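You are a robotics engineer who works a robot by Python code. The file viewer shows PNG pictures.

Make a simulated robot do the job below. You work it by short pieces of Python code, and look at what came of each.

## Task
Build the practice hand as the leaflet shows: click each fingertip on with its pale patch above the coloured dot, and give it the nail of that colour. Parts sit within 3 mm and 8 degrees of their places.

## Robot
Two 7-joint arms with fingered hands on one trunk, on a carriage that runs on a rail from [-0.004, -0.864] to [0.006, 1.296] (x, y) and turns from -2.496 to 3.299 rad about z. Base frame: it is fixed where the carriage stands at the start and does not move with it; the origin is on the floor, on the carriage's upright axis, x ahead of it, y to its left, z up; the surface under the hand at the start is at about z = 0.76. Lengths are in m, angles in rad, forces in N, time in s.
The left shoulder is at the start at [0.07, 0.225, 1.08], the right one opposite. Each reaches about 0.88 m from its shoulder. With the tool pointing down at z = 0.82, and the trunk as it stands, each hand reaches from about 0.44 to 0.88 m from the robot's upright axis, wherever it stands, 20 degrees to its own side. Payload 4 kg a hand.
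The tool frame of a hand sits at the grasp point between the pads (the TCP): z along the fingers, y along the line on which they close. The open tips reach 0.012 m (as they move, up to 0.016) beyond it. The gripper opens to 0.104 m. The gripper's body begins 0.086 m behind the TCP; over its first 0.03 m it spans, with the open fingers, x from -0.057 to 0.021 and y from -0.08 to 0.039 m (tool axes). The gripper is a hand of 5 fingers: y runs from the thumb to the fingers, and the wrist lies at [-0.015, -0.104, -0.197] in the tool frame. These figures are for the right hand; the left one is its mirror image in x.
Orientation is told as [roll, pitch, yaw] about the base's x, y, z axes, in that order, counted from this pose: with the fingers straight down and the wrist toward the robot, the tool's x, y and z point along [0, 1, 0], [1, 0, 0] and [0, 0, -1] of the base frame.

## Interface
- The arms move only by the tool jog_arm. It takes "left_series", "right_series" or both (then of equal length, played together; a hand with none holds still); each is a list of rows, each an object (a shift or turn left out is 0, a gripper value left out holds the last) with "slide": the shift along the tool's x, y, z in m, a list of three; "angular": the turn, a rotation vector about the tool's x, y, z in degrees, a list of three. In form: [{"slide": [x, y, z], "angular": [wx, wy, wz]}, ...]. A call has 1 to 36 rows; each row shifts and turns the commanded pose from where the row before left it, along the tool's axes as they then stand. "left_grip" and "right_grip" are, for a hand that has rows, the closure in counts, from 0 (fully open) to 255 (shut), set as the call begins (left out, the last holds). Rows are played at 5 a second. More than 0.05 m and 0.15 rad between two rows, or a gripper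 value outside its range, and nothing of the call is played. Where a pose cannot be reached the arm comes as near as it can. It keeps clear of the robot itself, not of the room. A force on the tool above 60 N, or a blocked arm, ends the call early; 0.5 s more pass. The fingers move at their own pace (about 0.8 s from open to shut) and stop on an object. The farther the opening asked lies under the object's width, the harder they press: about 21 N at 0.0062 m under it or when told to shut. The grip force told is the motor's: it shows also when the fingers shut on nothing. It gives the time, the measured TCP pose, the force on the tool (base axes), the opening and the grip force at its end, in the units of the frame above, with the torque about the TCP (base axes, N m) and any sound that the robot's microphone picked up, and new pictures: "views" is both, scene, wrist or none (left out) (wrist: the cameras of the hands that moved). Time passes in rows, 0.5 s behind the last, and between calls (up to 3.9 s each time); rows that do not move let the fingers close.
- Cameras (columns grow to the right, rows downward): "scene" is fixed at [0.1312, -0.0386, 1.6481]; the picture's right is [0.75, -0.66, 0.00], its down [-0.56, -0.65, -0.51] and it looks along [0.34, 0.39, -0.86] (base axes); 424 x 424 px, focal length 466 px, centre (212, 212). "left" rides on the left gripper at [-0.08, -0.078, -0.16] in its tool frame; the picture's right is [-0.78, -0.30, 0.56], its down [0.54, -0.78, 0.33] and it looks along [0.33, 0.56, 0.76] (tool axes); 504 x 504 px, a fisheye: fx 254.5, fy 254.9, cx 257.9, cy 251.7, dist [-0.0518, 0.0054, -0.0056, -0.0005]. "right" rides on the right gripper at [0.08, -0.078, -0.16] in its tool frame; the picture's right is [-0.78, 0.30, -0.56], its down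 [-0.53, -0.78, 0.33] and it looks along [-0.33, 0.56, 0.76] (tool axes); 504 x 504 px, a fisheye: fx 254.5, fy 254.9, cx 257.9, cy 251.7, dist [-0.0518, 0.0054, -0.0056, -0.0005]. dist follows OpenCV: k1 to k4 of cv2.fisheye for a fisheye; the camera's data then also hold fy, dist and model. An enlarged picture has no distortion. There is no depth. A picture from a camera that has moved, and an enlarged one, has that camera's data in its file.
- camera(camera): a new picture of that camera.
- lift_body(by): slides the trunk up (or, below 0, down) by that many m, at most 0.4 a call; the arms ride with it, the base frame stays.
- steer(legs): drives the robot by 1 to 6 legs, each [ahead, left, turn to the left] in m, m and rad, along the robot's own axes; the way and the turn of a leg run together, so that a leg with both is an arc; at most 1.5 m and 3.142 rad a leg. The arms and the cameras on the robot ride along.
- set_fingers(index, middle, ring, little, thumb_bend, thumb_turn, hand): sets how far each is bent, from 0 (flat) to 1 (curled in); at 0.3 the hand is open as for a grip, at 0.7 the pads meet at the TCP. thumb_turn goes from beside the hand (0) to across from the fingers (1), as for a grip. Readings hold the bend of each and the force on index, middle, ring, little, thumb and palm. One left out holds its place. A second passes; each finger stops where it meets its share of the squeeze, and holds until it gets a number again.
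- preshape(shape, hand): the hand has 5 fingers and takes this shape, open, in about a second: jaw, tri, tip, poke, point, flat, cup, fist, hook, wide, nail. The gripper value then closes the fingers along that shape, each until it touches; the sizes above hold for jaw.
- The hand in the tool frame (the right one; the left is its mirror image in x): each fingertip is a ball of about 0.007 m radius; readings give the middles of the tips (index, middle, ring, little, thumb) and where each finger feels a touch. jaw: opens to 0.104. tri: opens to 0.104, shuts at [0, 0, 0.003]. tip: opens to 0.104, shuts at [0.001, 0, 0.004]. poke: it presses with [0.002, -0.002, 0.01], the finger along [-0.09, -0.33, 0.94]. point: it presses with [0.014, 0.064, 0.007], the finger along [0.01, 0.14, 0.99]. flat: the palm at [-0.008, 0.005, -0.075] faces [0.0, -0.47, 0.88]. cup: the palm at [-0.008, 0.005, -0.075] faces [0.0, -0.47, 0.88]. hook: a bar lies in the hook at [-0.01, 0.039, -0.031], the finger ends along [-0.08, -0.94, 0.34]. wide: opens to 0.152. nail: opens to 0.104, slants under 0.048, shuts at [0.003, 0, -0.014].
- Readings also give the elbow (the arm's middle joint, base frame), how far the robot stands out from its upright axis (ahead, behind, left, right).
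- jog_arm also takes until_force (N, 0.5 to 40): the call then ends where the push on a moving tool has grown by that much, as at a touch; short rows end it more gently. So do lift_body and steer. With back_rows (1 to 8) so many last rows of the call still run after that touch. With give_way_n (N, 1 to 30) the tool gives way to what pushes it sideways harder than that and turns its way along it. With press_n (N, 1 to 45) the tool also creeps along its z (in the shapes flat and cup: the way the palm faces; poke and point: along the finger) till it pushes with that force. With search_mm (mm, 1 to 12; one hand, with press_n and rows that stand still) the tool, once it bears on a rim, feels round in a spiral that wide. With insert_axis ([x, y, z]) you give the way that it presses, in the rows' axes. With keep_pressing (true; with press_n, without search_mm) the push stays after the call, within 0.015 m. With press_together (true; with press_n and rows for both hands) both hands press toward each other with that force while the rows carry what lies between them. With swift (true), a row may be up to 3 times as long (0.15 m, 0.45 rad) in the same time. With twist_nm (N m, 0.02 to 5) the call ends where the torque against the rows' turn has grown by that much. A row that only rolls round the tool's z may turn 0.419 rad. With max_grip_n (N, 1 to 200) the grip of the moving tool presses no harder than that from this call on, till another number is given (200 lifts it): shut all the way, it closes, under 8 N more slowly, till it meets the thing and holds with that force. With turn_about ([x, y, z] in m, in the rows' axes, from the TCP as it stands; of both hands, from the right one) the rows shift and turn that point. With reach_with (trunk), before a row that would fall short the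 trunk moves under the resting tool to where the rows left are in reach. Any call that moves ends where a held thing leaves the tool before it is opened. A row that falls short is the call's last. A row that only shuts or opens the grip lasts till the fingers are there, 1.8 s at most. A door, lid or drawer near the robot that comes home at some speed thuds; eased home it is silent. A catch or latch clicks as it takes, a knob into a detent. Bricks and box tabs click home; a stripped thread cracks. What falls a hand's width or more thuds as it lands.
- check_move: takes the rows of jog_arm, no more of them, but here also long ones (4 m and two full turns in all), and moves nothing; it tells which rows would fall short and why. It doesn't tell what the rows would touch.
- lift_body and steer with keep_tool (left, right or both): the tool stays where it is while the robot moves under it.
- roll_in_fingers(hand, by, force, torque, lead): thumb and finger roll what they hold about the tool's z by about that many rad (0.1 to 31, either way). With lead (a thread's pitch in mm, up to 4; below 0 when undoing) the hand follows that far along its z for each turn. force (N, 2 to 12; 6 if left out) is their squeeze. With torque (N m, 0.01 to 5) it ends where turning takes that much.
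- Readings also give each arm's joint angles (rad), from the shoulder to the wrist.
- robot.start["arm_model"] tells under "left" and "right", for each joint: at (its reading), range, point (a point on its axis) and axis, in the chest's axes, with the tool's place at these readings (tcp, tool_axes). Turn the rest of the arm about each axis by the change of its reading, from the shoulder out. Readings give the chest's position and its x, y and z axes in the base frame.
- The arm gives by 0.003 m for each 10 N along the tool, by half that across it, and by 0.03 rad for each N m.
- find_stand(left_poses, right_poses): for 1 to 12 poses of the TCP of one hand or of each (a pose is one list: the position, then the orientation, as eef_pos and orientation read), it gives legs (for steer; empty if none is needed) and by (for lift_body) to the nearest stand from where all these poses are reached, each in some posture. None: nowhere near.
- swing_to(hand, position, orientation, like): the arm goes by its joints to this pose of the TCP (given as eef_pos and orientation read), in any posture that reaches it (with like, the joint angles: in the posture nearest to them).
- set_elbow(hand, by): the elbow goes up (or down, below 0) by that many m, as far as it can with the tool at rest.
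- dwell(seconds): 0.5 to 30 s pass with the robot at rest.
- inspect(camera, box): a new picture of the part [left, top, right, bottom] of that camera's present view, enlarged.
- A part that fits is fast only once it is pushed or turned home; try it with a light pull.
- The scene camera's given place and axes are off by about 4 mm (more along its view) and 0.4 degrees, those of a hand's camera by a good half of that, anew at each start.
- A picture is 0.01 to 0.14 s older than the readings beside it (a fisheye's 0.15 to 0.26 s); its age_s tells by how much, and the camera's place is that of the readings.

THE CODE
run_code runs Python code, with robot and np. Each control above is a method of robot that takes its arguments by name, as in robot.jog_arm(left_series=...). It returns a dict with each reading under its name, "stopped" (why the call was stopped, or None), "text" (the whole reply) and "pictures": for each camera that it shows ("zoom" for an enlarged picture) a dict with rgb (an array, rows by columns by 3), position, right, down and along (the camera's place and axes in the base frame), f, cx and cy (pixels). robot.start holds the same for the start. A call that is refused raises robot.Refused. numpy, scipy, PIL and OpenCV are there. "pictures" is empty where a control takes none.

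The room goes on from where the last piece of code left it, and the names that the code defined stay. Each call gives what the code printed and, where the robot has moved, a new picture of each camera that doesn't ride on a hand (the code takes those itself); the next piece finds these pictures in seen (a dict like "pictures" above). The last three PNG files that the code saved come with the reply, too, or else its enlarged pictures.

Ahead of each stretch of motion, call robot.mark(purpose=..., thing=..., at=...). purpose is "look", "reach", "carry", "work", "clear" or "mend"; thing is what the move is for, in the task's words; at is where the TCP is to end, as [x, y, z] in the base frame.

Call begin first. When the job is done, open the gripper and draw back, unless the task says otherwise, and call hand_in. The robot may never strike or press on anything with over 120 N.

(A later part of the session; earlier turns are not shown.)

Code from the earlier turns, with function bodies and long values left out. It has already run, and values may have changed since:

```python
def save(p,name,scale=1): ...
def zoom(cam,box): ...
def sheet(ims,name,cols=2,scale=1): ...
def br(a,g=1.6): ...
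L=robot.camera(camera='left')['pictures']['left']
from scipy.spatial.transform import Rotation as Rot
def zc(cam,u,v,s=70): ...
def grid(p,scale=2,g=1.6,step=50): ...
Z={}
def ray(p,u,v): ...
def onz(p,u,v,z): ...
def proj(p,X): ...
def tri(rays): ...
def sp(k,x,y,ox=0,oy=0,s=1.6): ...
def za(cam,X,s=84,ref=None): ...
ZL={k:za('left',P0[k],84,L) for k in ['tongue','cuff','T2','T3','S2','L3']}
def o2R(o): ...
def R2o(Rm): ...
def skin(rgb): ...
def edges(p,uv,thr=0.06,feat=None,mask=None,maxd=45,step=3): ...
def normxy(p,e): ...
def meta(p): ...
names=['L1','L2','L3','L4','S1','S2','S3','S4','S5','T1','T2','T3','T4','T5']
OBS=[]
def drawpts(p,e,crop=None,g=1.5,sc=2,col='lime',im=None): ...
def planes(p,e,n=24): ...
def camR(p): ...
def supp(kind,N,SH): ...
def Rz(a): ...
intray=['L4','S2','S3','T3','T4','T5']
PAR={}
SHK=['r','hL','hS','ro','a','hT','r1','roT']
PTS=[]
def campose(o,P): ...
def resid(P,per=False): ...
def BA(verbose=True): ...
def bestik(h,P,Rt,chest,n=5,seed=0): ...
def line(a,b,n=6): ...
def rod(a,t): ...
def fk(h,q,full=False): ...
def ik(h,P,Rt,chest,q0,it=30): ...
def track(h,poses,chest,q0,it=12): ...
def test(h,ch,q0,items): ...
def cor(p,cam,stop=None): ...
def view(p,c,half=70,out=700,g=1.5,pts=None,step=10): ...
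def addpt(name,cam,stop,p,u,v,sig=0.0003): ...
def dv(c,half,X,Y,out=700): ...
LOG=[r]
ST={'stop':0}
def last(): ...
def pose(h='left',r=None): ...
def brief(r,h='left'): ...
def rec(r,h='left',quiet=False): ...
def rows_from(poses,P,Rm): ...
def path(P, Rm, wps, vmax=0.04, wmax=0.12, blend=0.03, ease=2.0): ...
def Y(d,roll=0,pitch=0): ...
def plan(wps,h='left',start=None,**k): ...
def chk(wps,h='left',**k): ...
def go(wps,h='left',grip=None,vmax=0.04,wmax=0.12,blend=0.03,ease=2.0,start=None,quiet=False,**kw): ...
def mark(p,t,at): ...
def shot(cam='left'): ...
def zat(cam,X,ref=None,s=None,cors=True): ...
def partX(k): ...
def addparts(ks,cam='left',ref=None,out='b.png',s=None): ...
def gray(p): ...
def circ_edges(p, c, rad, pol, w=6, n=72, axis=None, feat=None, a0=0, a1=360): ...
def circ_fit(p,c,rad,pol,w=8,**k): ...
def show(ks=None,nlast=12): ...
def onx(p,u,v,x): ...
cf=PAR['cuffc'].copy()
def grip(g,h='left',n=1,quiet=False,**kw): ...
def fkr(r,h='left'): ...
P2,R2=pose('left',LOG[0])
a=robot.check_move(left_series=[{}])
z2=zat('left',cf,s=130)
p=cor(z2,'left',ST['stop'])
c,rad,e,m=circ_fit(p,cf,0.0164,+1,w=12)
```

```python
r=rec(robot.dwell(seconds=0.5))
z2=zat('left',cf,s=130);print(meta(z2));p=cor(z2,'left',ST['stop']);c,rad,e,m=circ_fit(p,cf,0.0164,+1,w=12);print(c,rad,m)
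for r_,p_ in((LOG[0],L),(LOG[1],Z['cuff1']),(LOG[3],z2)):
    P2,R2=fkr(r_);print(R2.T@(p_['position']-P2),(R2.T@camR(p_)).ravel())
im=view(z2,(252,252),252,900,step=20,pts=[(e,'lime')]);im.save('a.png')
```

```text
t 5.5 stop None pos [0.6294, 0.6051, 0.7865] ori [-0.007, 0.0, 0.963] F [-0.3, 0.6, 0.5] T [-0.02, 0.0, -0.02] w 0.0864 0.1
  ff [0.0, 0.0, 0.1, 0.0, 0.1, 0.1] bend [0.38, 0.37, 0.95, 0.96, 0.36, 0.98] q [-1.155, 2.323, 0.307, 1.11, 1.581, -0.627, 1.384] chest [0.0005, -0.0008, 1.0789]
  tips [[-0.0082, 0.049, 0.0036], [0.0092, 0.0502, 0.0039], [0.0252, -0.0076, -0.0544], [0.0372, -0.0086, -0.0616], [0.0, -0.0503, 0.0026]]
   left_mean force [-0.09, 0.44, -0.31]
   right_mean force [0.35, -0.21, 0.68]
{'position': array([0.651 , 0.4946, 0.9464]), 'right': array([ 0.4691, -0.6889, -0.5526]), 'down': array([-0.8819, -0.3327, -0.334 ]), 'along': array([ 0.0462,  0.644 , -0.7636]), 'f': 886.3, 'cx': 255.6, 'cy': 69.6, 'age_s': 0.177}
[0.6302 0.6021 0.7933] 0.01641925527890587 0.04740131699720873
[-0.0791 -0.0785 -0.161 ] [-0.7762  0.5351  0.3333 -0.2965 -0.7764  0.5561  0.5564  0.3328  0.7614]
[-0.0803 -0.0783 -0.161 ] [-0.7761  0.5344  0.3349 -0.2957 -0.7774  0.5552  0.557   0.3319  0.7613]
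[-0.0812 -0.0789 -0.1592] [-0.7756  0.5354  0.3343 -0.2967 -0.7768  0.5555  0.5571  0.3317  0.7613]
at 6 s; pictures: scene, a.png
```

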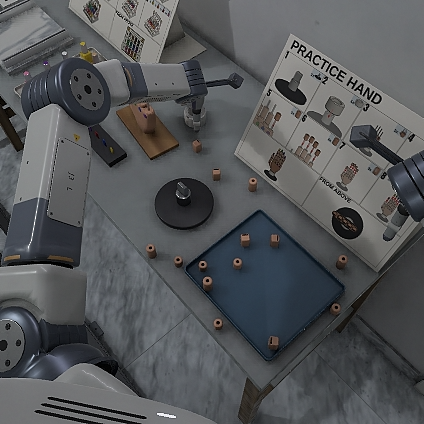

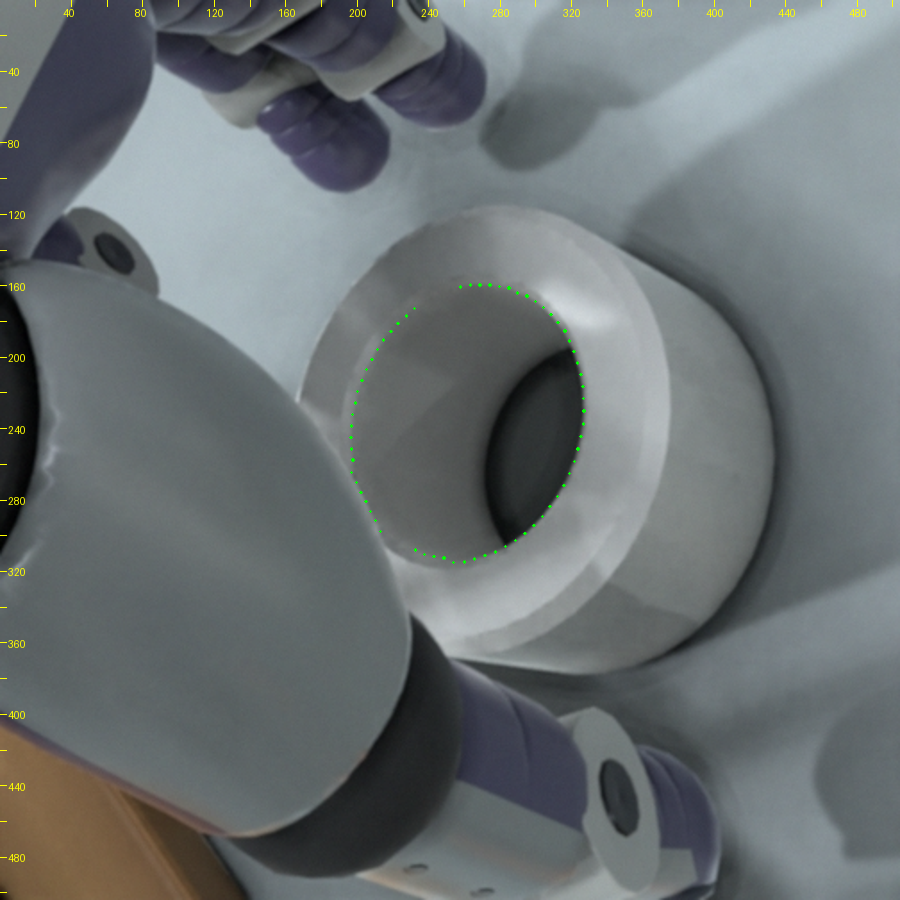

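```python
addpt('cuffc','left',ST['stop'],z2,*proj(p,c),sig=0.0002)
STSIG={('st','left',1):3.0}
def resid(P,per=False):
    SH=dict(zip(SHK,P['shape']));out=[];info=[];cache={}
    def cp(o):
        k=(o['cam'],o['stop'])
        if k not in cache: cache[k]=campose(o,P)
        return cache[k]
    for o in OBS:
        Rm,C=cp(o);k=o['name'];X=np.r_[P[k][:2],P['z'][0]+(P['z'][1] if k in intray else 0)]
        N=o['N']@Rm.T;r=N@(X-C)+supp(k[0],N@Rz(P[k][2]),SH)
        out.append(r/o.get('sig',0.0005))
        if per: info.append((o['cam'],o['stop'],k,round(float(np.sqrt((r**2).mean())*1e3),2)))
    for o in PTS:
        if o['name'] not in P: continue
        Rm,C=cp(o);d=Rm@o['d'];v=P[o['name']]-C;r=v-d*(v@d)
        out.append(r/o['sig'])
        if per: info.append((o['cam'],o['stop'],o['name'],round(float(np.linalg.norm(r)*1e3),2)))
    out.append(P['scene']/np.array([.004,.004,.008,.007,.007,.007]))
    for c in('left','right'): out.append(P[c]/np.array([.0022,.0022,.003,.004,.004,.004]))
    for k in P:
        if isinstance(k,tuple): out.append(P[k]/np.array([.0006]*3+[.0012]*3)/STSIG.get(k,1))
    out.append(np.array([P[k][2] for k in names if k[0]!='T']))
    out.append(np.array([(P['z'][0]-0.76)/0.005]))
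    return info if per else np.concatenate(out)
sd=BA(False);show()
r=grip(255,max_grip_n=12)
Z['cuff3']=zat('left',cf,s=130);view(Z['cuff3'],(252,252),252,900,step=20).save('a.png')
p=cor(Z['cuff3'],'left',ST['stop']);print(circ_fit(p,PAR['cuffc'],0.0164,+1,w=14)[:2])
```

```text
z [0.761  0.0042] [0.0024 0.0003]
shape [0.0088 0.0358 0.0213 0.0029 0.0088 0.0267 0.004  0.0024] [0.0001 0.002  0.0021 0.0014 0.0001 0.002  0.0003 0.0015]
scene [ 0.0011  0.0014  0.0063  0.0084 -0.0065  0.008 ] [0.0022 0.0021 0.0034 0.0017 0.0018 0.0022]
left [-0.0001 -0.0021 -0.0019  0.0001  0.0018  0.0004] [0.0014 0.0013 0.0018 0.0021 0.002  0.0022]
right [-0.0015 -0.0002  0.0007  0.0036 -0.0021  0.0048] [0.0019 0.0017 0.0019 0.0033 0.0031 0.0027]
tg++ [0.4516 0.4362 0.8396] [0.0013 0.0012 0.0024]
tg+- [0.4517 0.4161 0.84  ] [0.0013 0.0012 0.0024]
tg-- [0.4459 0.416  0.8402] [0.0013 0.0012 0.0024]
tg-+ [0.4454 0.436  0.8398] [0.0013 0.0012 0.0024]
cuffc [0.6311 0.603  0.7931] [0.0012 0.0012 0.0023]
seatP0 [0.515  0.6231 0.8624] [0.0013 0.0012 0.0022]
[('right', 0, 'S5', 0.85), ('left', 3, 'cuffc', 0.03)]
t 8.1 stop None pos [0.6294, 0.6052, 0.7862] ori [-0.007, 0.0, 0.963] F [-0.2, 0.0, 0.5] T [-0.02, 0.0, 0.01] w 0.0436 11.9
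  ff [5.7, 6.4, 0.0, 0.0, 12.7, 0.0] bend [0.58, 0.58, 0.98, 1.0, 0.5, 1.0] q [-1.157, 2.323, 0.307, 1.11, 1.581, -0.627, 1.384] chest [0.0006, -0.0007, 1.0789]
  tips [[-0.0096, 0.0223, 0.0038], [0.0091, 0.0241, 0.0038], [0.0247, -0.0074, -0.0603], [0.0358, -0.0085, -0.0674], [-0.0001, -0.0378, 0.0029]]
   left_mean force [0.05, 0.04, 0.11]
   left_touch [[-0.0069, 0.0193, 0.0045], [0.0088, 0.0192, 0.0046], None, None, [-0.0001, -0.0331, 0.0032]]
   right_mean force [-0.11, -0.07, 0.15]
   left joints allow a turn about the tool's z of [0.349, -0.175]
(array([0.6292, 0.6017, 0.7931]), np.float64(0.016497058792596418))
at 8 s; pictures: scene, a.png
```

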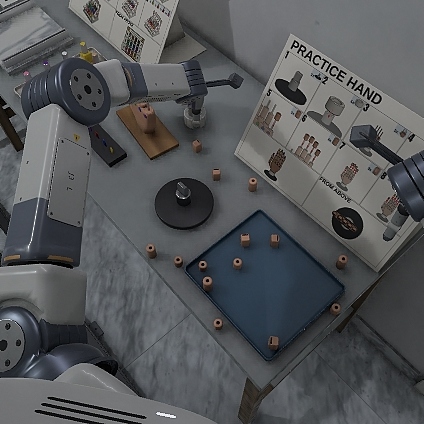

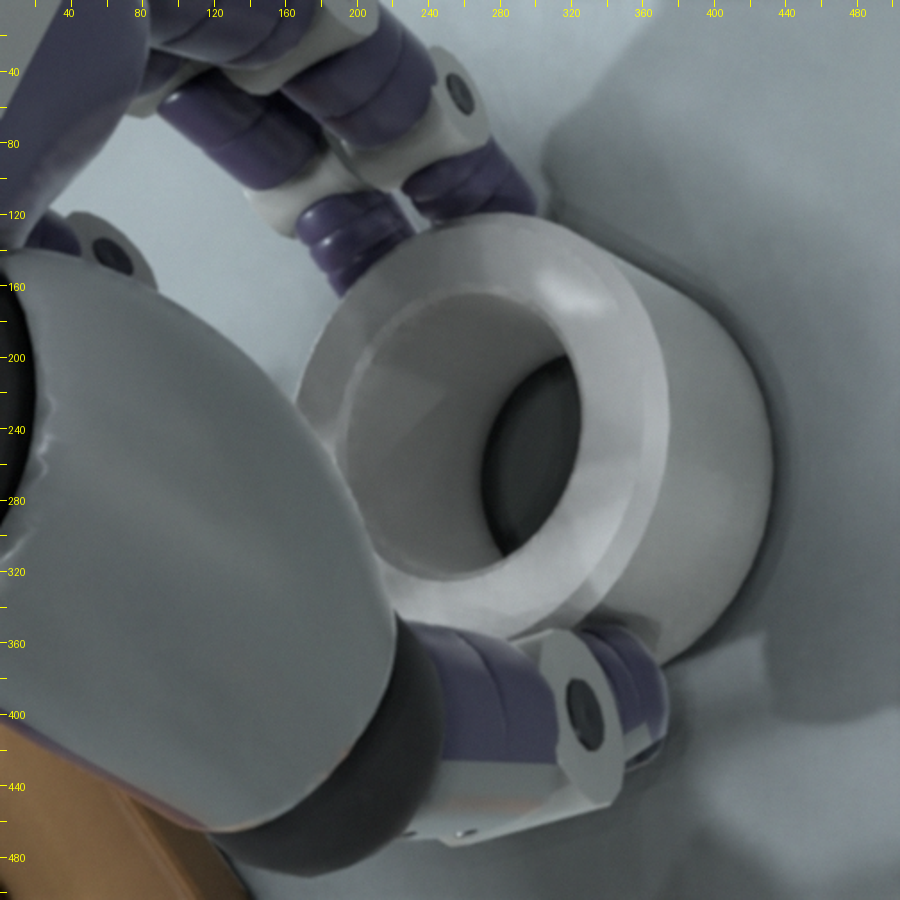

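```python
def ballpts(p,X,rad,n=40):
    d=X-p['position'];d/=np.linalg.norm(d);a=np.cross(d,[0,0,1.]);a/=np.linalg.norm(a);b=np.cross(d,a)
    th=np.linspace(0,2*np.pi,n,endpoint=False);return proj(p,X+rad*(np.outer(np.cos(th),a)+np.outer(np.sin(th),b)))
MP=np.array([-0.0803,-0.0784,-0.1603]);MR=np.array([[-0.7762,0.5350,0.3335],[-0.2967,-0.7768,0.5555],[0.5564,0.3323,0.7616]]);U_,_,V_=np.linalg.svd(MR);MR=U_@V_
def toolcam(p,corr=True):
    c=PAR['left'] if corr else np.zeros(6);Rm=MR@Rot.from_rotvec(c[3:]).as_matrix();q=dict(p);q.update(position=MP+MR@c[:3],right=Rm[:,0],down=Rm[:,1],along=Rm[:,2]);return q
ims=[]
for pic,rr in((z2,LOG[3]),(Z['cuff3'],LOG[4])):
    q=toolcam(pic);pts=[(ballpts(q,np.array(t),0.007),'lime') for t in rr['left_fingertips']]+[(proj(q,np.array(t)),'red') for t in rr['left_fingertips']]
    ims.append(view(pic,(252,252),252,900,g=2,step=20,pts=pts))
sheet(ims,'a.png')
```

```text
at 8 s; pictures: a.png
```

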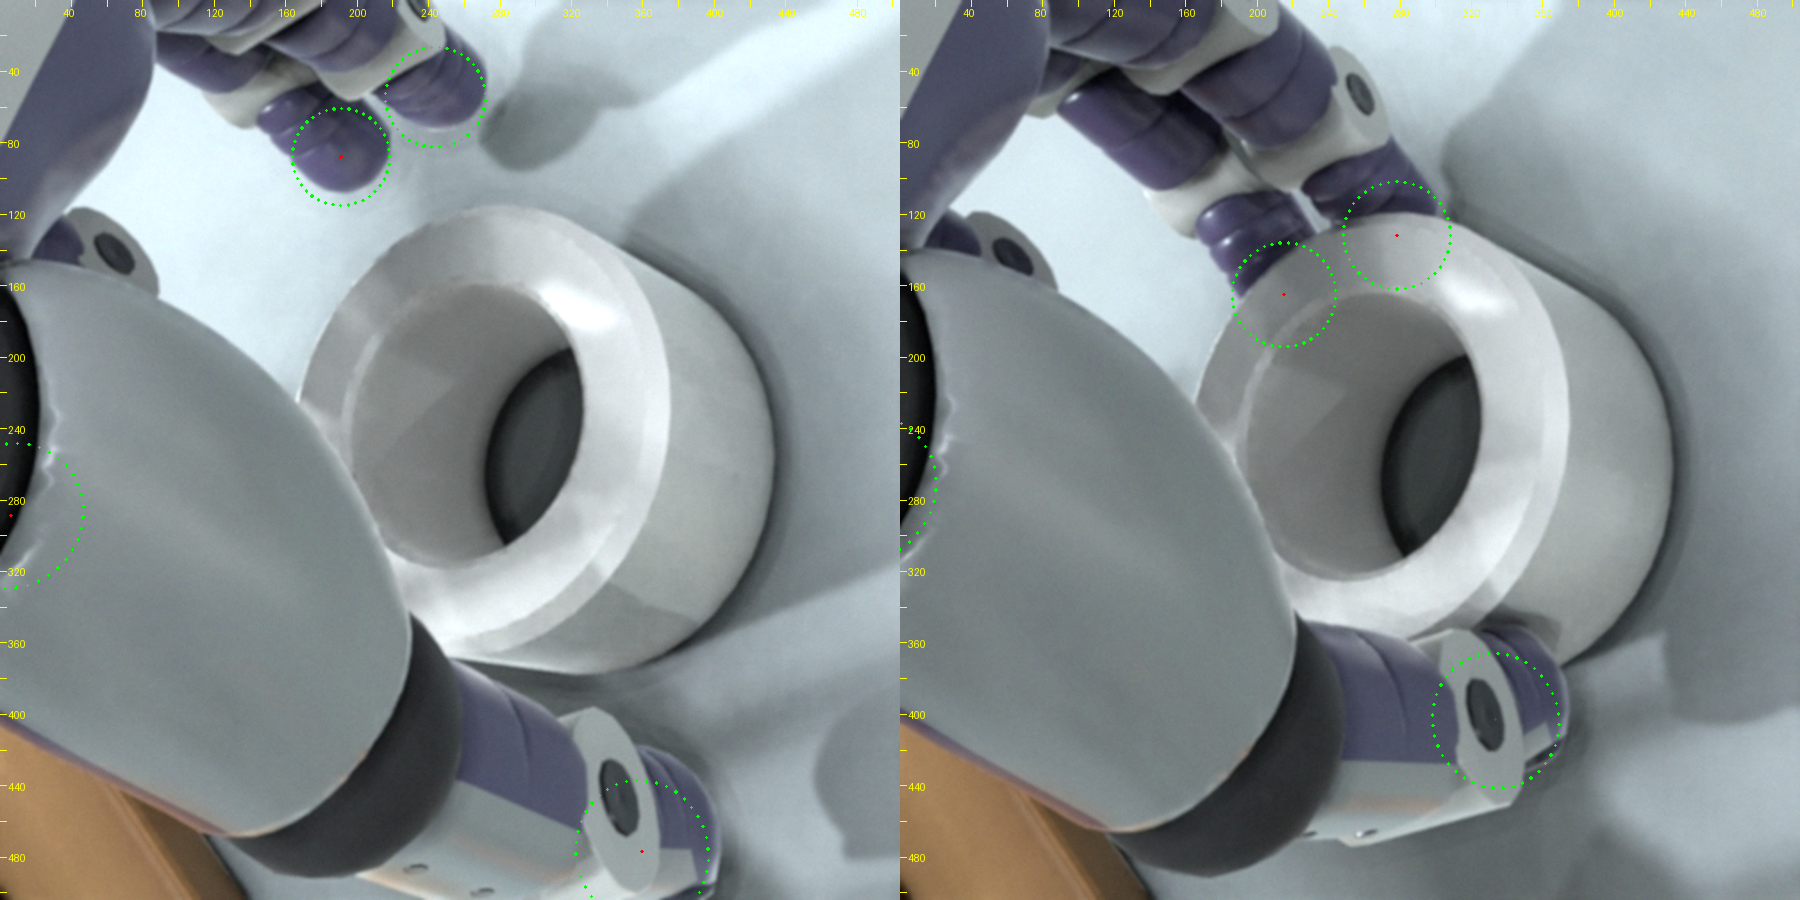

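```python
TP=[]
def addtool(X,p,u,v,sig=0.0006):
    d=np.array([(u-p['cx'])/p['f'],(v-p['cy'])/p['f'],1.]);TP.append((np.array(X),d/np.linalg.norm(d),sig))
ft=LOG[3]['left_fingertips'];addtool(ft[0],z2,244,44.5);addtool(ft[1],z2,191,80);addtool(ft[4],z2,364,462,.001)
p=cor(Z['cuff3'],'left',4);c=circ_fit(p,PAR['cuffc'],0.0164,+1,w=14)[0]
addtool([0.0003,-0.0063,0.7862-PAR['cuffc'][2]],Z['cuff3'],*proj(p,c),.001)
_res0=resid
def resid(P,per=False):
    if per: return _res0(P,True)
    c=P['left'];Rm=MR@Rot.from_rotvec(c[3:]).as_matrix();C=MP+MR@c[:3];out=[_res0(P)]
    for X,d,s in TP:
        d=Rm@d;v=X-C;out.append((v-d*(v@d))/s)
    return np.concatenate(out)
sd=BA(False);show()
def go(wps,h='left',grip=None,vmax=0.04,wmax=0.12,blend=0.03,ease=2.0,start=None,quiet=False,settle=2,**kw):
    rows,ps=plan(wps,h,start=start,vmax=vmax,wmax=wmax,blend=blend,ease=ease)
    a={h+'_series':rows+[{}]*settle}
    if grip is not None: a[h+'_grip']=int(grip)
    r=rec(robot.jog_arm(**a,**kw),h,quiet);P,Rm=pose(h)
    if not quiet: print('  err mm',np.round((P-wps[-1][0])*1e3,2),'deg',np.round(np.degrees(Rot.from_matrix(Rm@wps[-1][1].T).as_rotvec()),2))
    return r
tg=np.mean([PAR[k] for k in('tg++','tg+-','tg--','tg-+')],0);print(tg)
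Rt=Y(20);tgt=np.r_[tg[:2],0.882]-Rt@np.array([0,-0.0063,0])
mark('carry','cuff',np.r_[tgt[:2],0.80])
P,Rm=pose();r=go([(P+[0,0,0.05],Rm),(tgt+[0.03,0.03,0.003],Y(25)),(tgt,Rt)],blend=0.05)
Lp=shot();sheet([br(Lp['rgb'],1.6)],'a.png',1,2)
Z['h1']=zat('left',tg+[0,0,0.015],Lp,s=150);view(Z['h1'],(252,252),252,1000,step=20).save('b.png')
```

```text
z [0.7605 0.0043] [0.0018 0.0003]
shape [0.0088 0.0358 0.0212 0.0028 0.0088 0.0266 0.004  0.0023] [0.0001 0.002  0.0021 0.0014 0.0001 0.0021 0.0003 0.0015]
scene [-0.0005  0.0014  0.0066  0.0074 -0.0066  0.0086] [0.002  0.0018 0.0032 0.0016 0.0017 0.0022]
left [-0.0004  0.     -0.0018 -0.0001  0.0029  0.0007] [0.0006 0.0006 0.0014 0.002  0.002  0.0022]
right [-0.0026  0.0009  0.0003  0.0025 -0.0027  0.0045] [0.0018 0.0015 0.0015 0.0031 0.0031 0.0027]
tg++ [0.4499 0.4366 0.8388] [0.0009 0.001  0.0018]
tg+- [0.45   0.4165 0.8392] [0.0009 0.001  0.0018]
tg-- [0.4441 0.4164 0.8395] [0.0009 0.001  0.0018]
tg-+ [0.4437 0.4365 0.839 ] [0.0009 0.001  0.0018]
cuffc [0.6292 0.6031 0.7924] [0.0007 0.0011 0.0015]
seatP0 [0.5133 0.6233 0.8617] [0.0008 0.0012 0.0015]
[('right', 0, 'S5', 0.86)]
[0.4469 0.4265 0.8391]
t 10.6 stop None pos [0.4543, 0.4273, 0.8852] ori [0.002, -0.002, 0.352] F [-0.2, -0.2, -0.2] T [0.02, 0.01, 0.02] w 0.0428 11.9
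  ff [5.7, 6.1, 0.1, 0.0, 11.6, 0.0] bend [0.58, 0.57, 1.0, 1.0, 0.5, 1.0] q [-0.063, 2.089, -0.248, 2.206, 1.091, -0.728, 1.361] chest [0.0005, -0.0007, 1.0792]
  tips [[-0.0096, 0.0223, 0.0038], [0.0091, 0.0241, 0.0038], [0.0249, -0.004, -0.065], [0.0366, -0.0062, -0.0697], [-0.0001, -0.0378, 0.0029]]
   left_mean force [-0.79, 0.05, -0.16]
   left_touch [[-0.0068, 0.0189, 0.0045], [0.0087, 0.0192, 0.0043], None, None, [0.0013, -0.0331, 0.0029]]
   right_mean force [0.04, -0.27, 0.17]
   left joints allow a turn about the tool's z of [0.349, -2.443]
  err mm [ 1.46 -1.38  3.2 ] deg [ 0.15 -0.07  0.17]
at 11 s; pictures: scene, a.png, b.png
```

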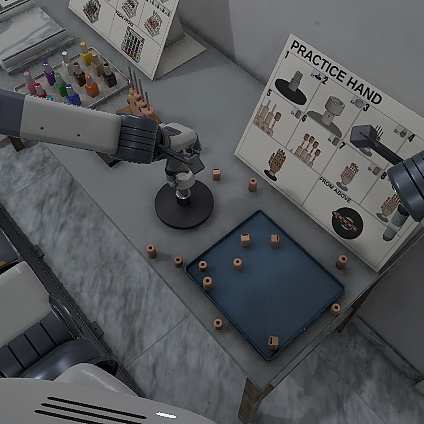

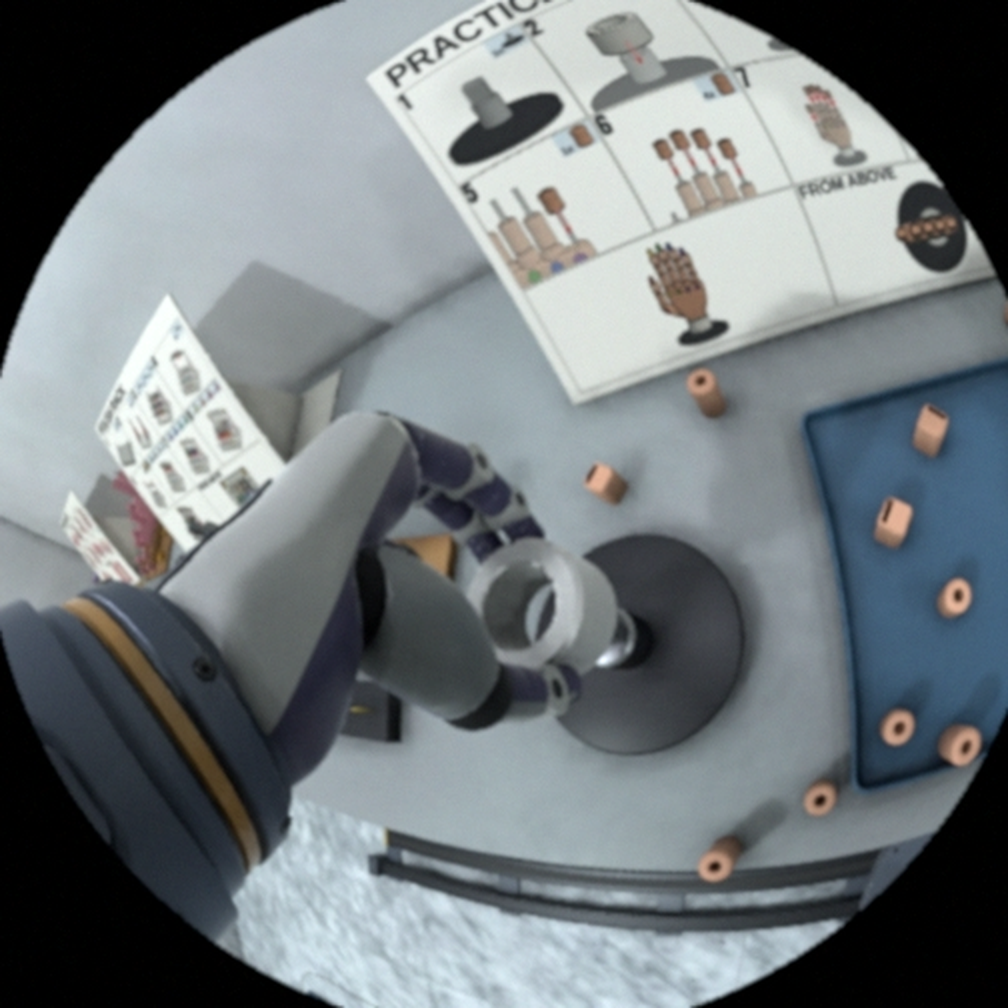

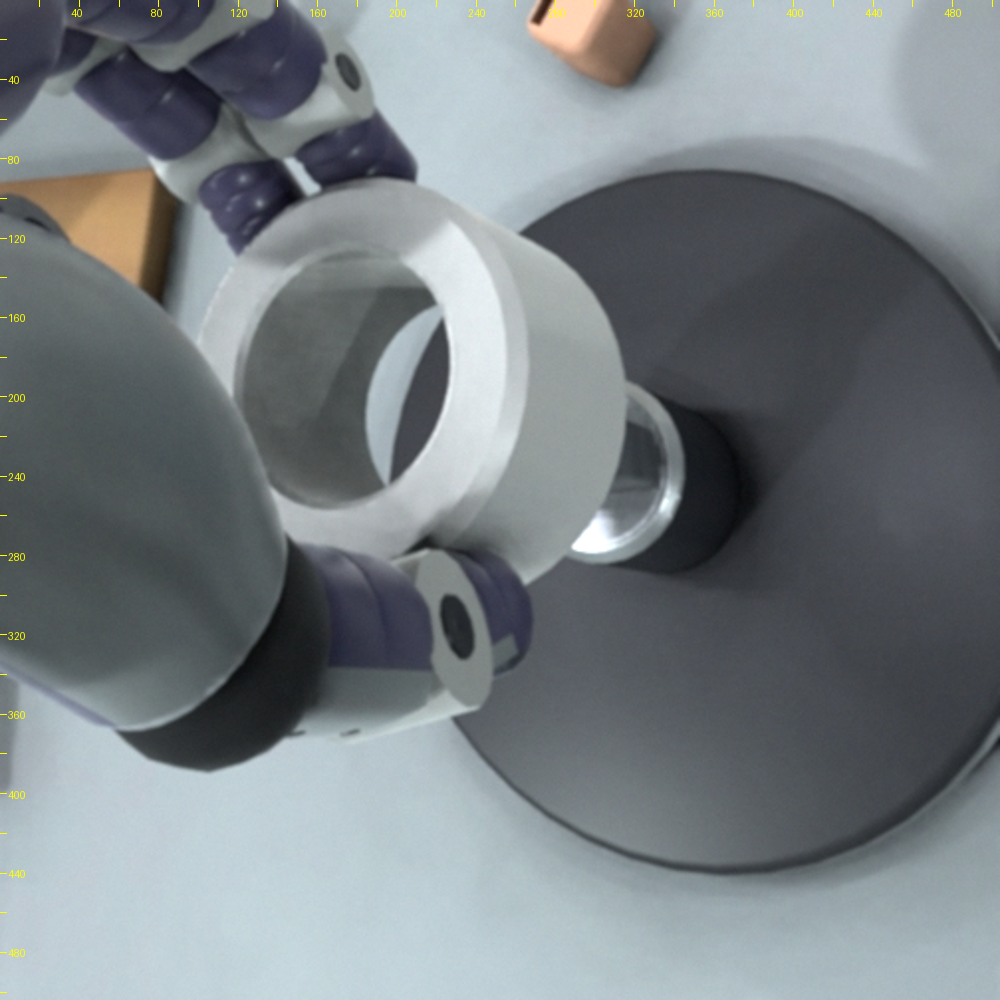

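```python
addparts(['T2','L1','T3','T4','S3','S2','L4','S1','L3'],ref=Lp)
sd=BA(False);show()
C=(np.array([0.432,0.4517,1.0703]),Y(0))
cf0=np.array([0.6288,0.6014]);
for (i0,i1,T) in((0,1,(np.r_[cf0,0.86],Y(55))),(1,2,(np.r_[cf[:2],0.786],Y(55))),(4,5,(tgt,Rt))):
    P,Rm=pose('left',LOG[i0]);dR=C[1]@Rm.T;C=(C[0]+dR@(T[0]-P),dR@T[1]);P,Rm=pose('left',LOG[i1]);print(C[0],R2o(C[1]),'meas-cmd',np.round((P-C[0])*1e3,1),np.round(Rot.from_matrix(Rm@C[1].T).as_rotvec()*1e3,1))
print(robot.check_move(left_series=[{}])['text'])
print([np.round(C[0]+C[1]@np.array(t),4) for t in last()['left_fingertips']])
```

```text
z [0.7592 0.0043] [0.0016 0.0003]
shape [0.0088 0.0356 0.021  0.0026 0.0088 0.0265 0.0041 0.0022] [0.0001 0.0018 0.0019 0.0013 0.0001 0.0019 0.0003 0.0013]
scene [ 0.0001  0.0021  0.0046  0.0069 -0.0072  0.0083] [0.0019 0.0016 0.003  0.0015 0.0016 0.0021]
left [-0.0003  0.     -0.0024 -0.      0.0026 -0.0001] [0.0005 0.0005 0.0014 0.0018 0.0018 0.002 ]
right [-0.0022  0.0011  0.0005  0.0025 -0.0022  0.0033] [0.0017 0.0014 0.0015 0.003  0.003  0.0025]
tg++ [0.4495 0.4365 0.8377] [0.0008 0.0009 0.0017]
tg+- [0.4496 0.4164 0.8381] [0.0008 0.0009 0.0017]
tg-- [0.4438 0.4162 0.8383] [0.0008 0.0009 0.0017]
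tg-+ [0.4433 0.4364 0.8379] [0.0008 0.0009 0.0017]
cuffc [0.6291 0.6034 0.7911] [0.0007 0.001  0.0014]
seatP0 [0.5129 0.6236 0.8607] [0.0008 0.0011 0.0014]
[('right', 0, 'S5', 0.87), ('left', 5, 'T2', 0.1), ('left', 5, 'L1', 0.27), ('left', 5, 'T3', 0.1), ('left', 5, 'T4', 0.13), ('left', 5, 'S3', 0.12), ('left', 5, 'S2', 0.39), ('left', 5, 'L4', 0.37), ('left', 5, 'S1', 0.76), ('left', 5, 'L3', 0.31)]
[0.6288 0.6005 0.8587] [0.0002 0.0014 0.9589] meas-cmd [ 0.2 -1.2 -1.3] [ 4.1  1.7 -3.9]
[0.63   0.6047 0.7872] [-0.0037  0.0024  0.9639] meas-cmd [-0.4  0.3 -0.5] [-0.9 -2.1  0.1]
[0.454  0.4281 0.8838] [0.0013 0.0038 0.3499] meas-cmd [ 0.3 -0.8  1.4] [ 2.7 -5.2  2.1]
every row is in reach
left fingertips at the last pose, as now bent (base frame): [[0.479, 0.427, 0.88], [0.474, 0.444, 0.88], [0.442, 0.45, 0.949], [0.436, 0.461, 0.954], [0.418, 0.415, 0.881]]
[array([0.4782, 0.4267, 0.8799]), array([0.4735, 0.4449, 0.8799]), array([0.442 , 0.4501, 0.9488]), array([0.4359, 0.4603, 0.9535]), array([0.4185, 0.415 , 0.881 ])]
at 11 s; pictures: scene, b.png
```

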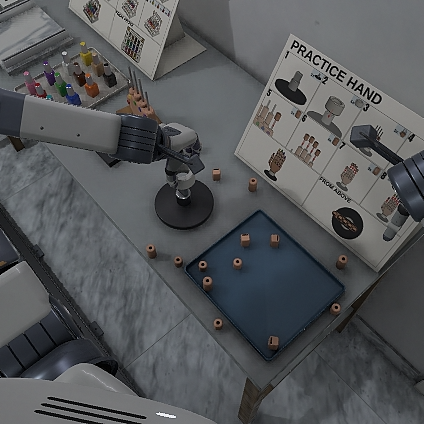

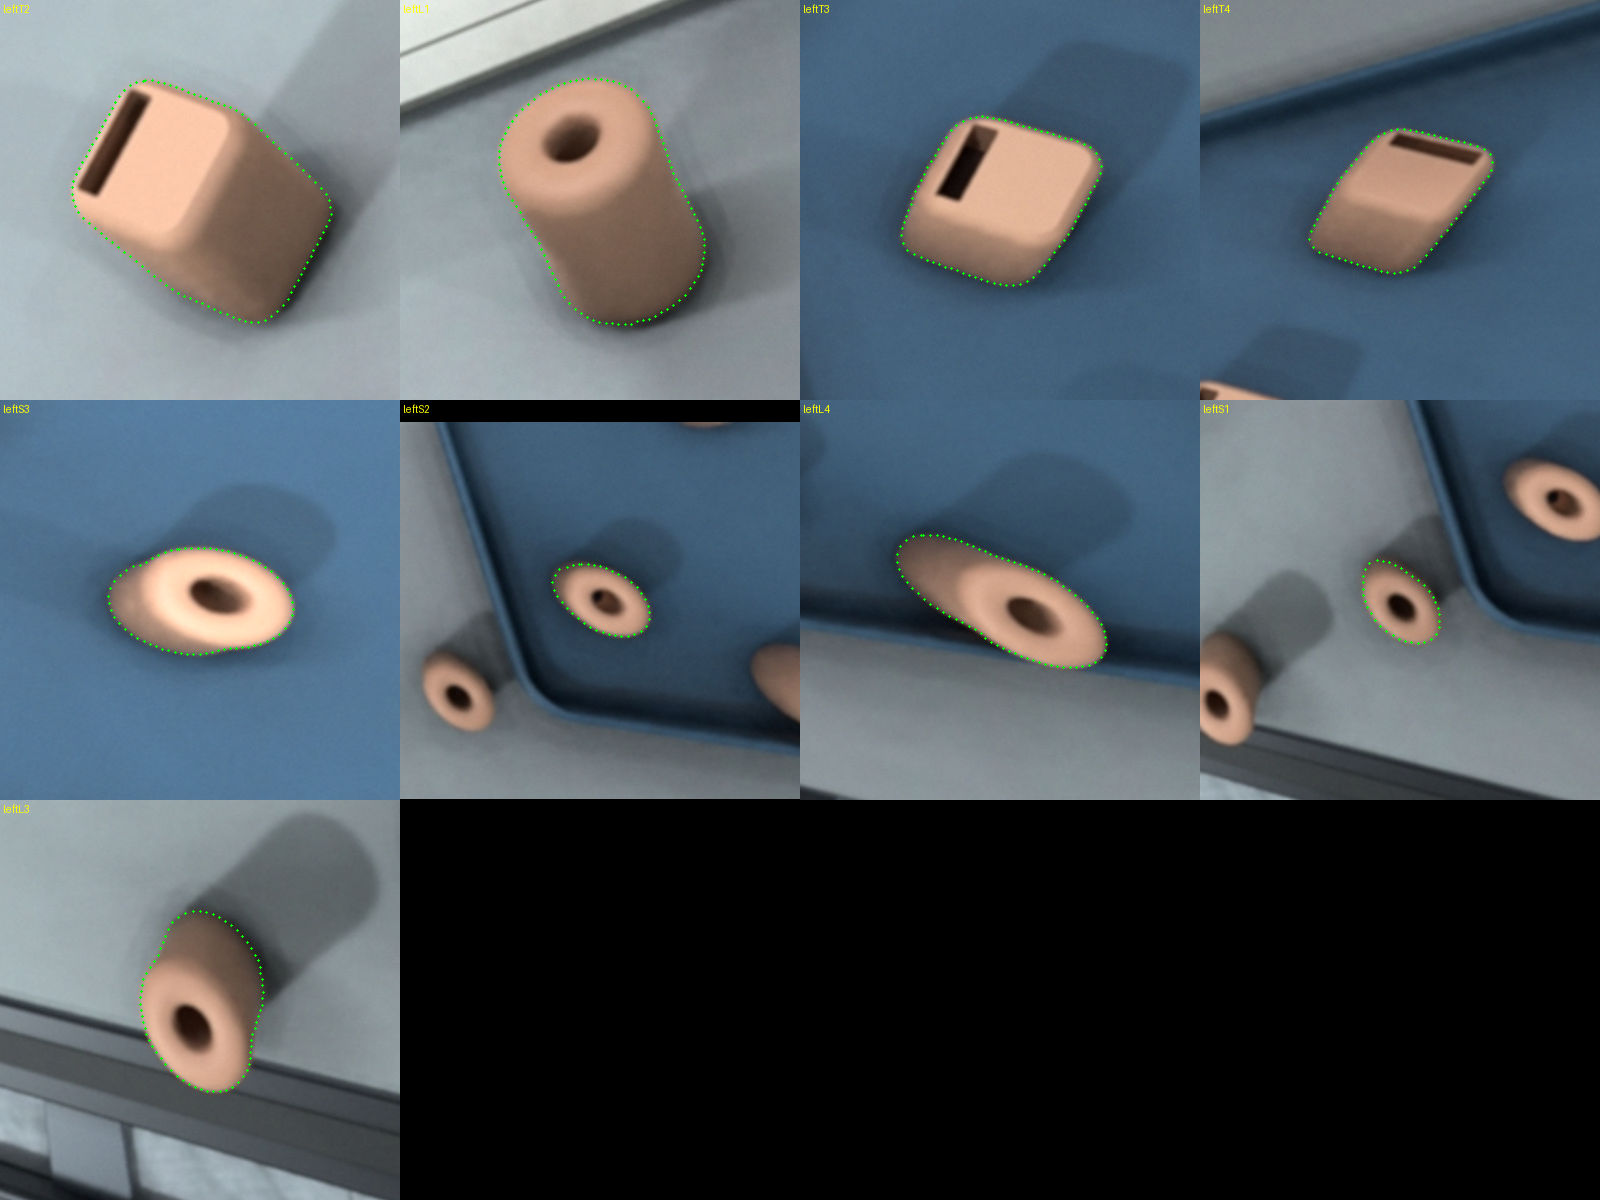

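```python
def getcmd(h='left',n=10,C0=None):
    rng=np.random.default_rng(1);tips=np.array(last()[h+'_fingertips']);data=[]
    for i in range(n):
        s=rng.normal(size=3);s*=rng.uniform(.15,.3)/np.linalg.norm(s)
        if i==0: s*=0
        a=robot.check_move(**{h+'_series':[dict(slide=[float(x) for x in s])]})
        k=[k for k in a if 'fingertips' in k]
        if k: data.append((s,np.array(a[k[0]])))
    A=np.concatenate([tips+s for s,_ in data]);B=np.concatenate([b for _,b in data])
    Rm=Rot.align_vectors(B-B.mean(0),A-A.mean(0))[0].as_matrix();P=B.mean(0)-Rm@A.mean(0)
    return (P,Rm),np.abs(A@Rm.T+P-B).max(),len(data)
C2,e_,n_=getcmd();print(C2[0],R2o(C2[1]),e_,n_)
tg=np.mean([PAR[k] for k in('tg++','tg+-','tg--','tg-+')],0)
p=cor(Z['h1'],'left',5);P,Rm=pose()
zc2=PAR['cuffc'][2]+(0.8852-0.7864)
cc,rad,e1,m=circ_fit(p,onz(p,346*.504,378*.504,zc2),0.0164,+1,w=8);print('cuff',cc,rad,m,'tool',Rm.T@(cc-P))
zp=tg[2]-0.0282
for nm,pp in(('scene',cor(Z['base'],'scene')),('left0',cor(ZL['tongue'],'left',0)),('left5',p)):
    a=circ_fit(pp,[tg[0],tg[1],zp-0.001],0.016,-1,w=5,a0=150,a1=290);print(nm,'post',a[0],a[1],a[3]);e2=a[2]
    a=circ_fit(pp,[tg[0],tg[1],zp-0.034],0.063,+1,w=14,n=120);print(nm,'disc',a[0],a[1],a[3]);e3=a[2]
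print(tg)
view(Z['h1'],(252,252),252,1000,step=20,pts=[(e1,'lime'),(e2,'red'),(e3,'lime')]).save('a.png')
```

```text
[0.4542 0.428  0.8837] [0.0016 0.0041 0.3489] 0.00103216144260454 10
cuff [0.4493 0.4264 0.8899] 0.01649808814368233 0.08025092993106837 tool [ 0.0009 -0.005  -0.0047]
scene post [0.4466 0.4264 0.8088] 0.01599140442185893 0.037848683087385315
scene disc [0.4453 0.4243 0.7758] 0.06557336693713221 0.1166974564965062
left0 post [0.4466 0.4264 0.8088] 0.016042438894731142 0.026017231267772
left0 disc [0.4458 0.4259 0.7758] 0.06525582623032802 0.03488988602623477
left5 post [0.4468 0.4264 0.8088] 0.016111764493639352 0.04048958667252425
left5 disc [0.4461 0.425  0.7758] 0.06492172473867878 0.05009788784351987
[0.4465 0.4264 0.838 ]
at 11 s; pictures: scene, a.png
```

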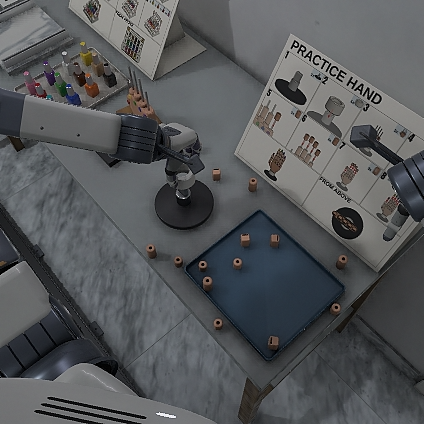

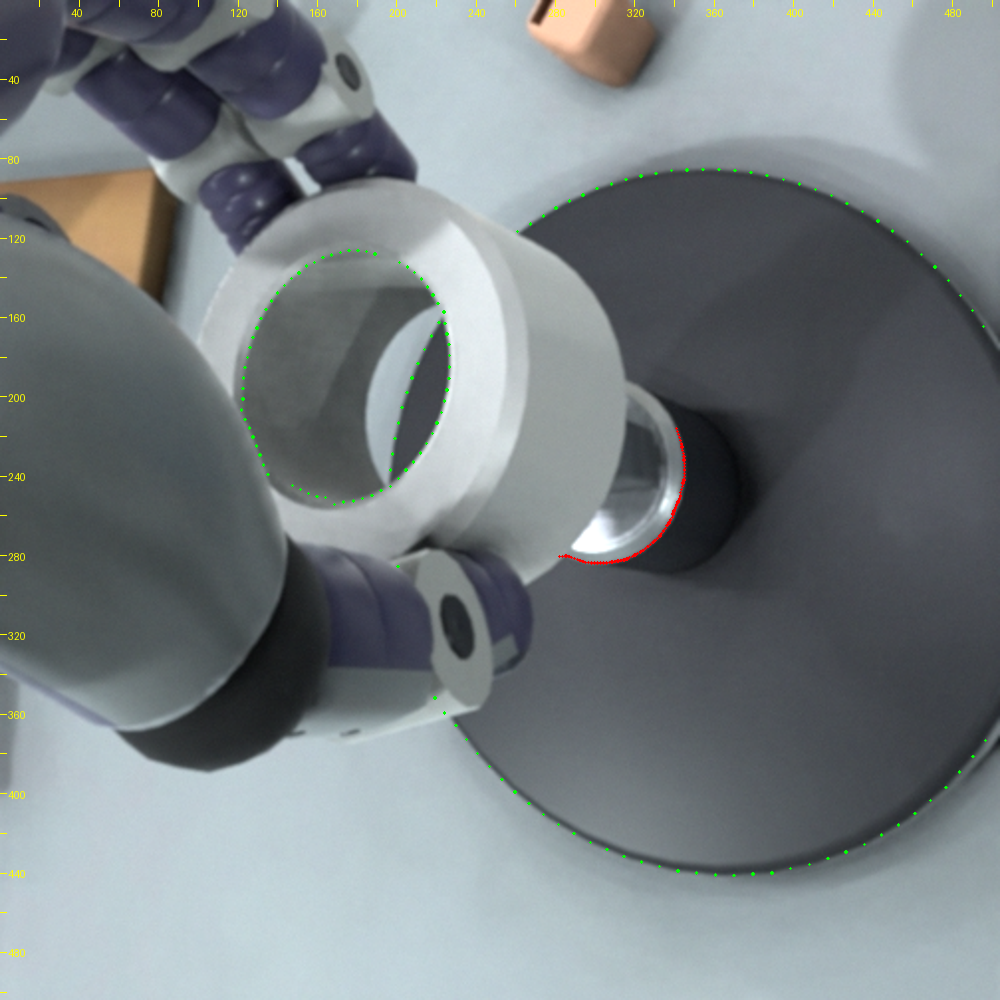

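```python
def cmd(h='left'):
    c,e_,n_=getcmd(h,8)
    if e_>0.002 or n_<4: print('getcmd?',e_,n_)
    return c
def plan(wps,h='left',start=None,**k):
    P,Rm=start or cmd(h);ps=path(P,Rm,wps,**k);return rows_from(ps,P,Rm),ps
Cc=cmd();xy=Cc[0][:2]+[-0.0021,0.0003]
r=go([(np.r_[xy,0.868],Y(20)),(np.r_[xy,0.843],Y(20))],vmax=0.02,blend=0.01)
P,Rm=pose();Z['h2']=zat('left',np.r_[tg[:2],0.83],s=150);p=cor(Z['h2'],'left',ST['stop'])
cc,rad,e1,m=circ_fit(p,P+Rm@np.array([0.0009,-0.005,-0.0047]),0.0164,+1,w=6);print('cuff',cc,rad,m,'tool',Rm.T@(cc-P))
a=circ_fit(p,[tg[0],tg[1],zp-0.034],0.065,+1,w=10,n=120);print('disc',a[0],a[1],a[3])
view(Z['h2'],(252,252),252,1000,step=20,pts=[(e1,'lime'),(a[2],'lime')]+[(proj(p,PAR[k]),'red') for k in('tg++','tg+-','tg--','tg-+')]).save('a.png')
```

```text
t 12.1 stop None pos [0.4524, 0.4285, 0.8439] ori [0.002, -0.002, 0.352] F [-0.5, 0.7, -0.8] T [-0.05, -0.02, 0.0] w 0.0432 12.1
  ff [5.3, 7.1, 0.1, 0.0, 12.4, 0.1] bend [0.58, 0.58, 1.0, 1.0, 0.5, 1.0] q [-0.15, 1.983, -0.243, 2.203, 0.915, -0.757, 1.44] chest [0.0005, -0.0007, 1.0795]
  tips [[-0.0096, 0.0223, 0.0038], [0.0085, 0.0229, 0.0038], [0.0249, -0.004, -0.065], [0.0366, -0.0062, -0.0697], [-0.0001, -0.0378, 0.0029]]
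   left_mean force [-0.06, 0.18, -0.07]
   left_touch [[-0.0069, 0.0188, 0.0043], [0.0083, 0.0194, 0.0044], None, None, [-0.0007, -0.0328, 0.0036]]
   right_mean force [0.35, -0.34, 0.13]
   left joints allow a turn about the tool's z of [6.283, -2.443]
  err mm [0.33 0.14 0.9 ] deg [ 0.15 -0.07  0.17]
cuff [0.4461 0.4279 0.8486] 0.01673670785839534 0.053871284522440804 tool [ 0.0016 -0.0061 -0.0047]
disc [0.4464 0.4254 0.7758] 0.06510329317917454 0.07422848009999705
at 12 s; pictures: scene, a.png
```

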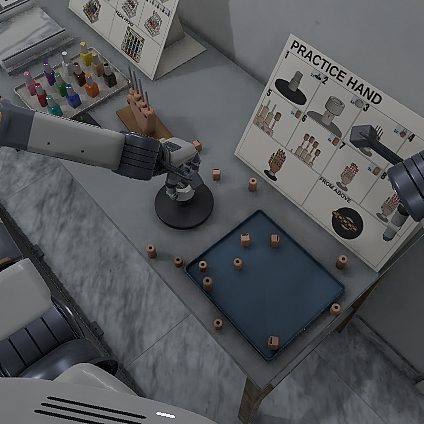

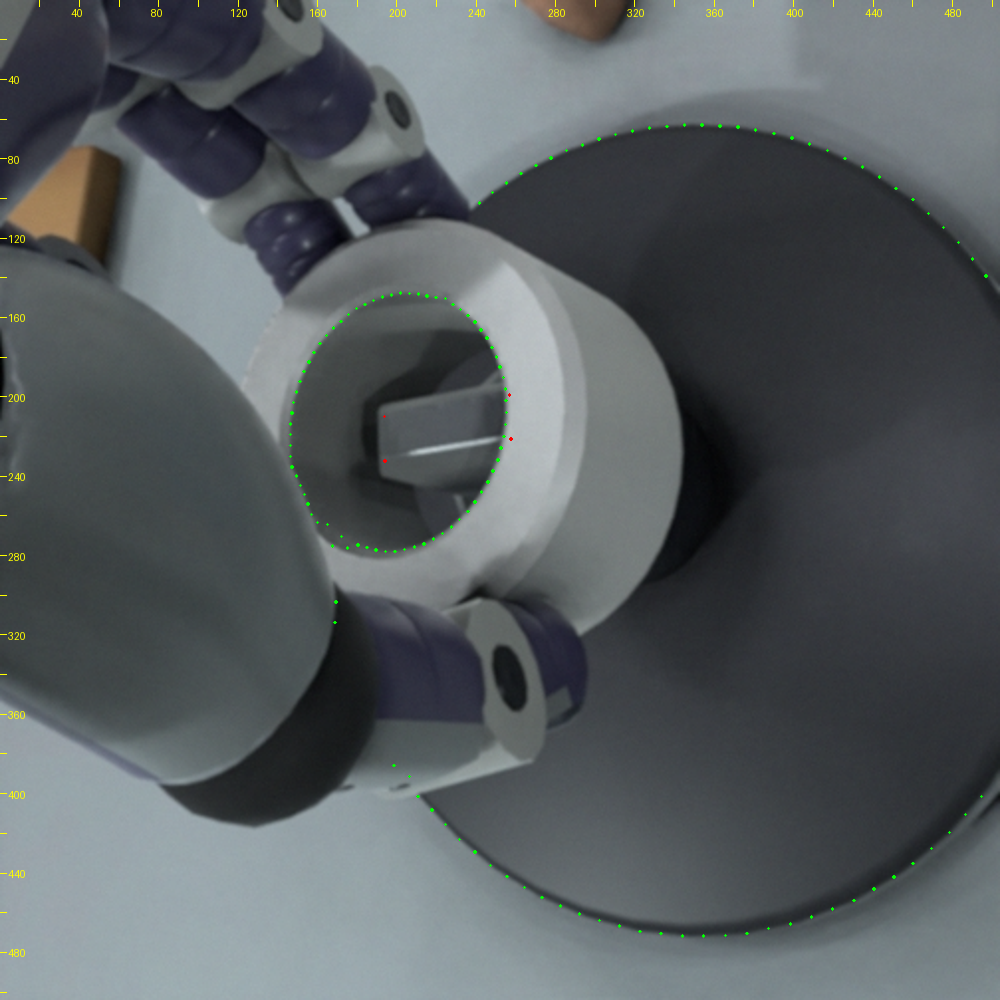

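```python
Cc=cmd();xy=Cc[0][:2]+[0.0007,-0.0005]
r=go([(np.r_[xy,0.839],Y(20)),(np.r_[xy,0.797],Y(20))],vmax=0.005,blend=0.0,ease=0.01,settle=0,until_force=6,start=Cc)
Z['h3']=zat('left',np.r_[tg[:2],0.81],s=150);view(Z['h3'],(252,252),252,1000,step=20).save('a.png')
```

```text
t 14.7 stop stopped in row 10 (left hand): the force on the tool changed by as much as was asked; the commanded pose now lies on the row's line, as far along as the tool got pos [0.4535, 0.4277, 0.8053] ori [0.002, 0.0, 0.352] F [0.6, -0.3, 1.5] T [0.0, 0.04, -0.02] w 0.0434 11.9
  ff [6.0, 7.2, 0.1, 0.1, 12.8, 0.1] bend [0.58, 0.58, 1.0, 1.0, 0.5, 1.0] q [-0.295, 1.871, -0.161, 2.175, 0.78, -0.796, 1.471] chest [-0.0008, -0.0005, 1.0806]
  tips [[-0.0096, 0.0223, 0.0038], [0.0083, 0.0232, 0.003], [0.0249, -0.004, -0.065], [0.0366, -0.0062, -0.0697], [-0.0001, -0.0378, 0.0029]]
   left_touch [[-0.0069, 0.0178, 0.004], [0.0081, 0.0191, 0.0029], None, None, [0.0003, -0.0326, 0.0033]]
   left joints allow a turn about the tool's z of [6.283, -2.269]
   stopped in row 10 (left hand) the force on the tool changed by as much as was asked; the commanded pose now lies on the row's line, as far along as the tool got
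  err mm [ 0.67 -0.28  8.3 ] deg [0.11 0.04 0.17]
at 15 s; pictures: scene, a.png
```

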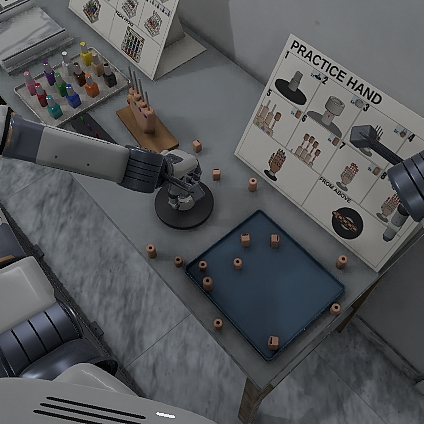

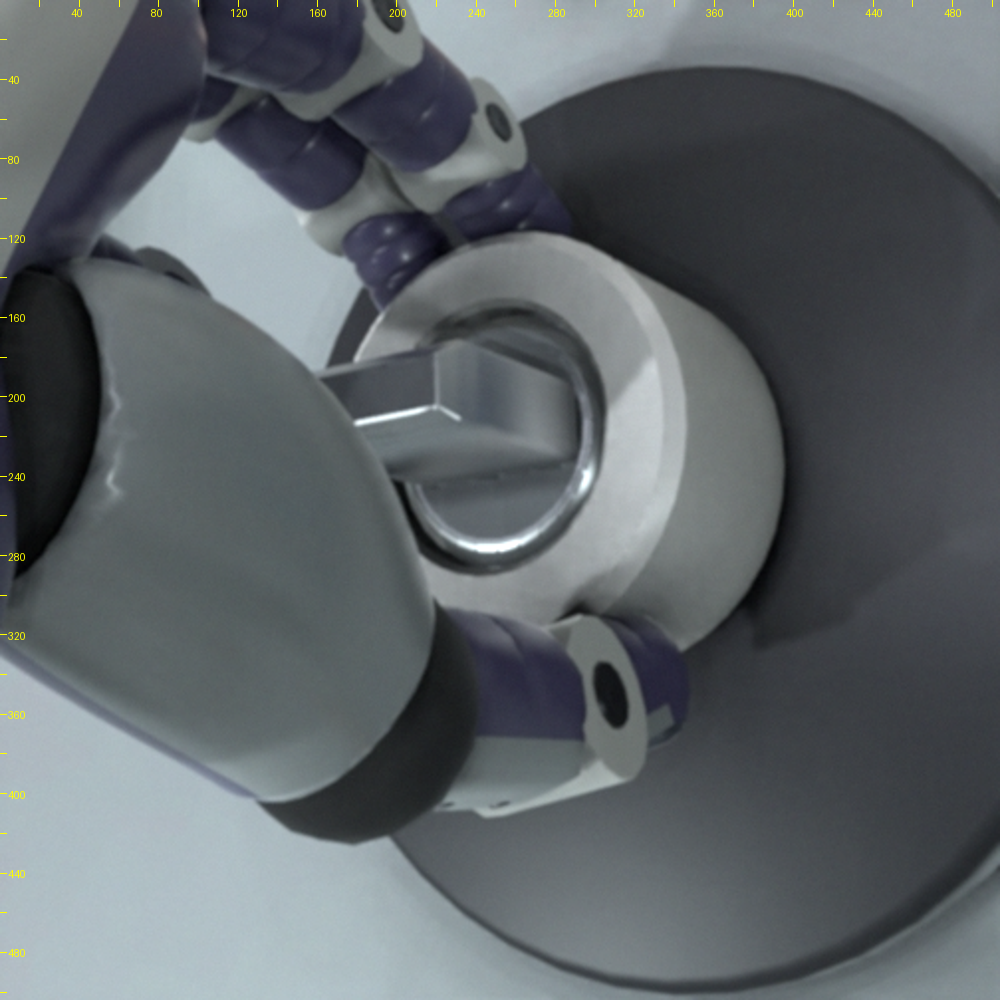

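```python
Z['palm2']=zc('scene',140,104,70)
view(Z['palm2'],(212,212),212,1400,step=10).save('a.png')
```

```text
at 15 s; pictures: a.png
```

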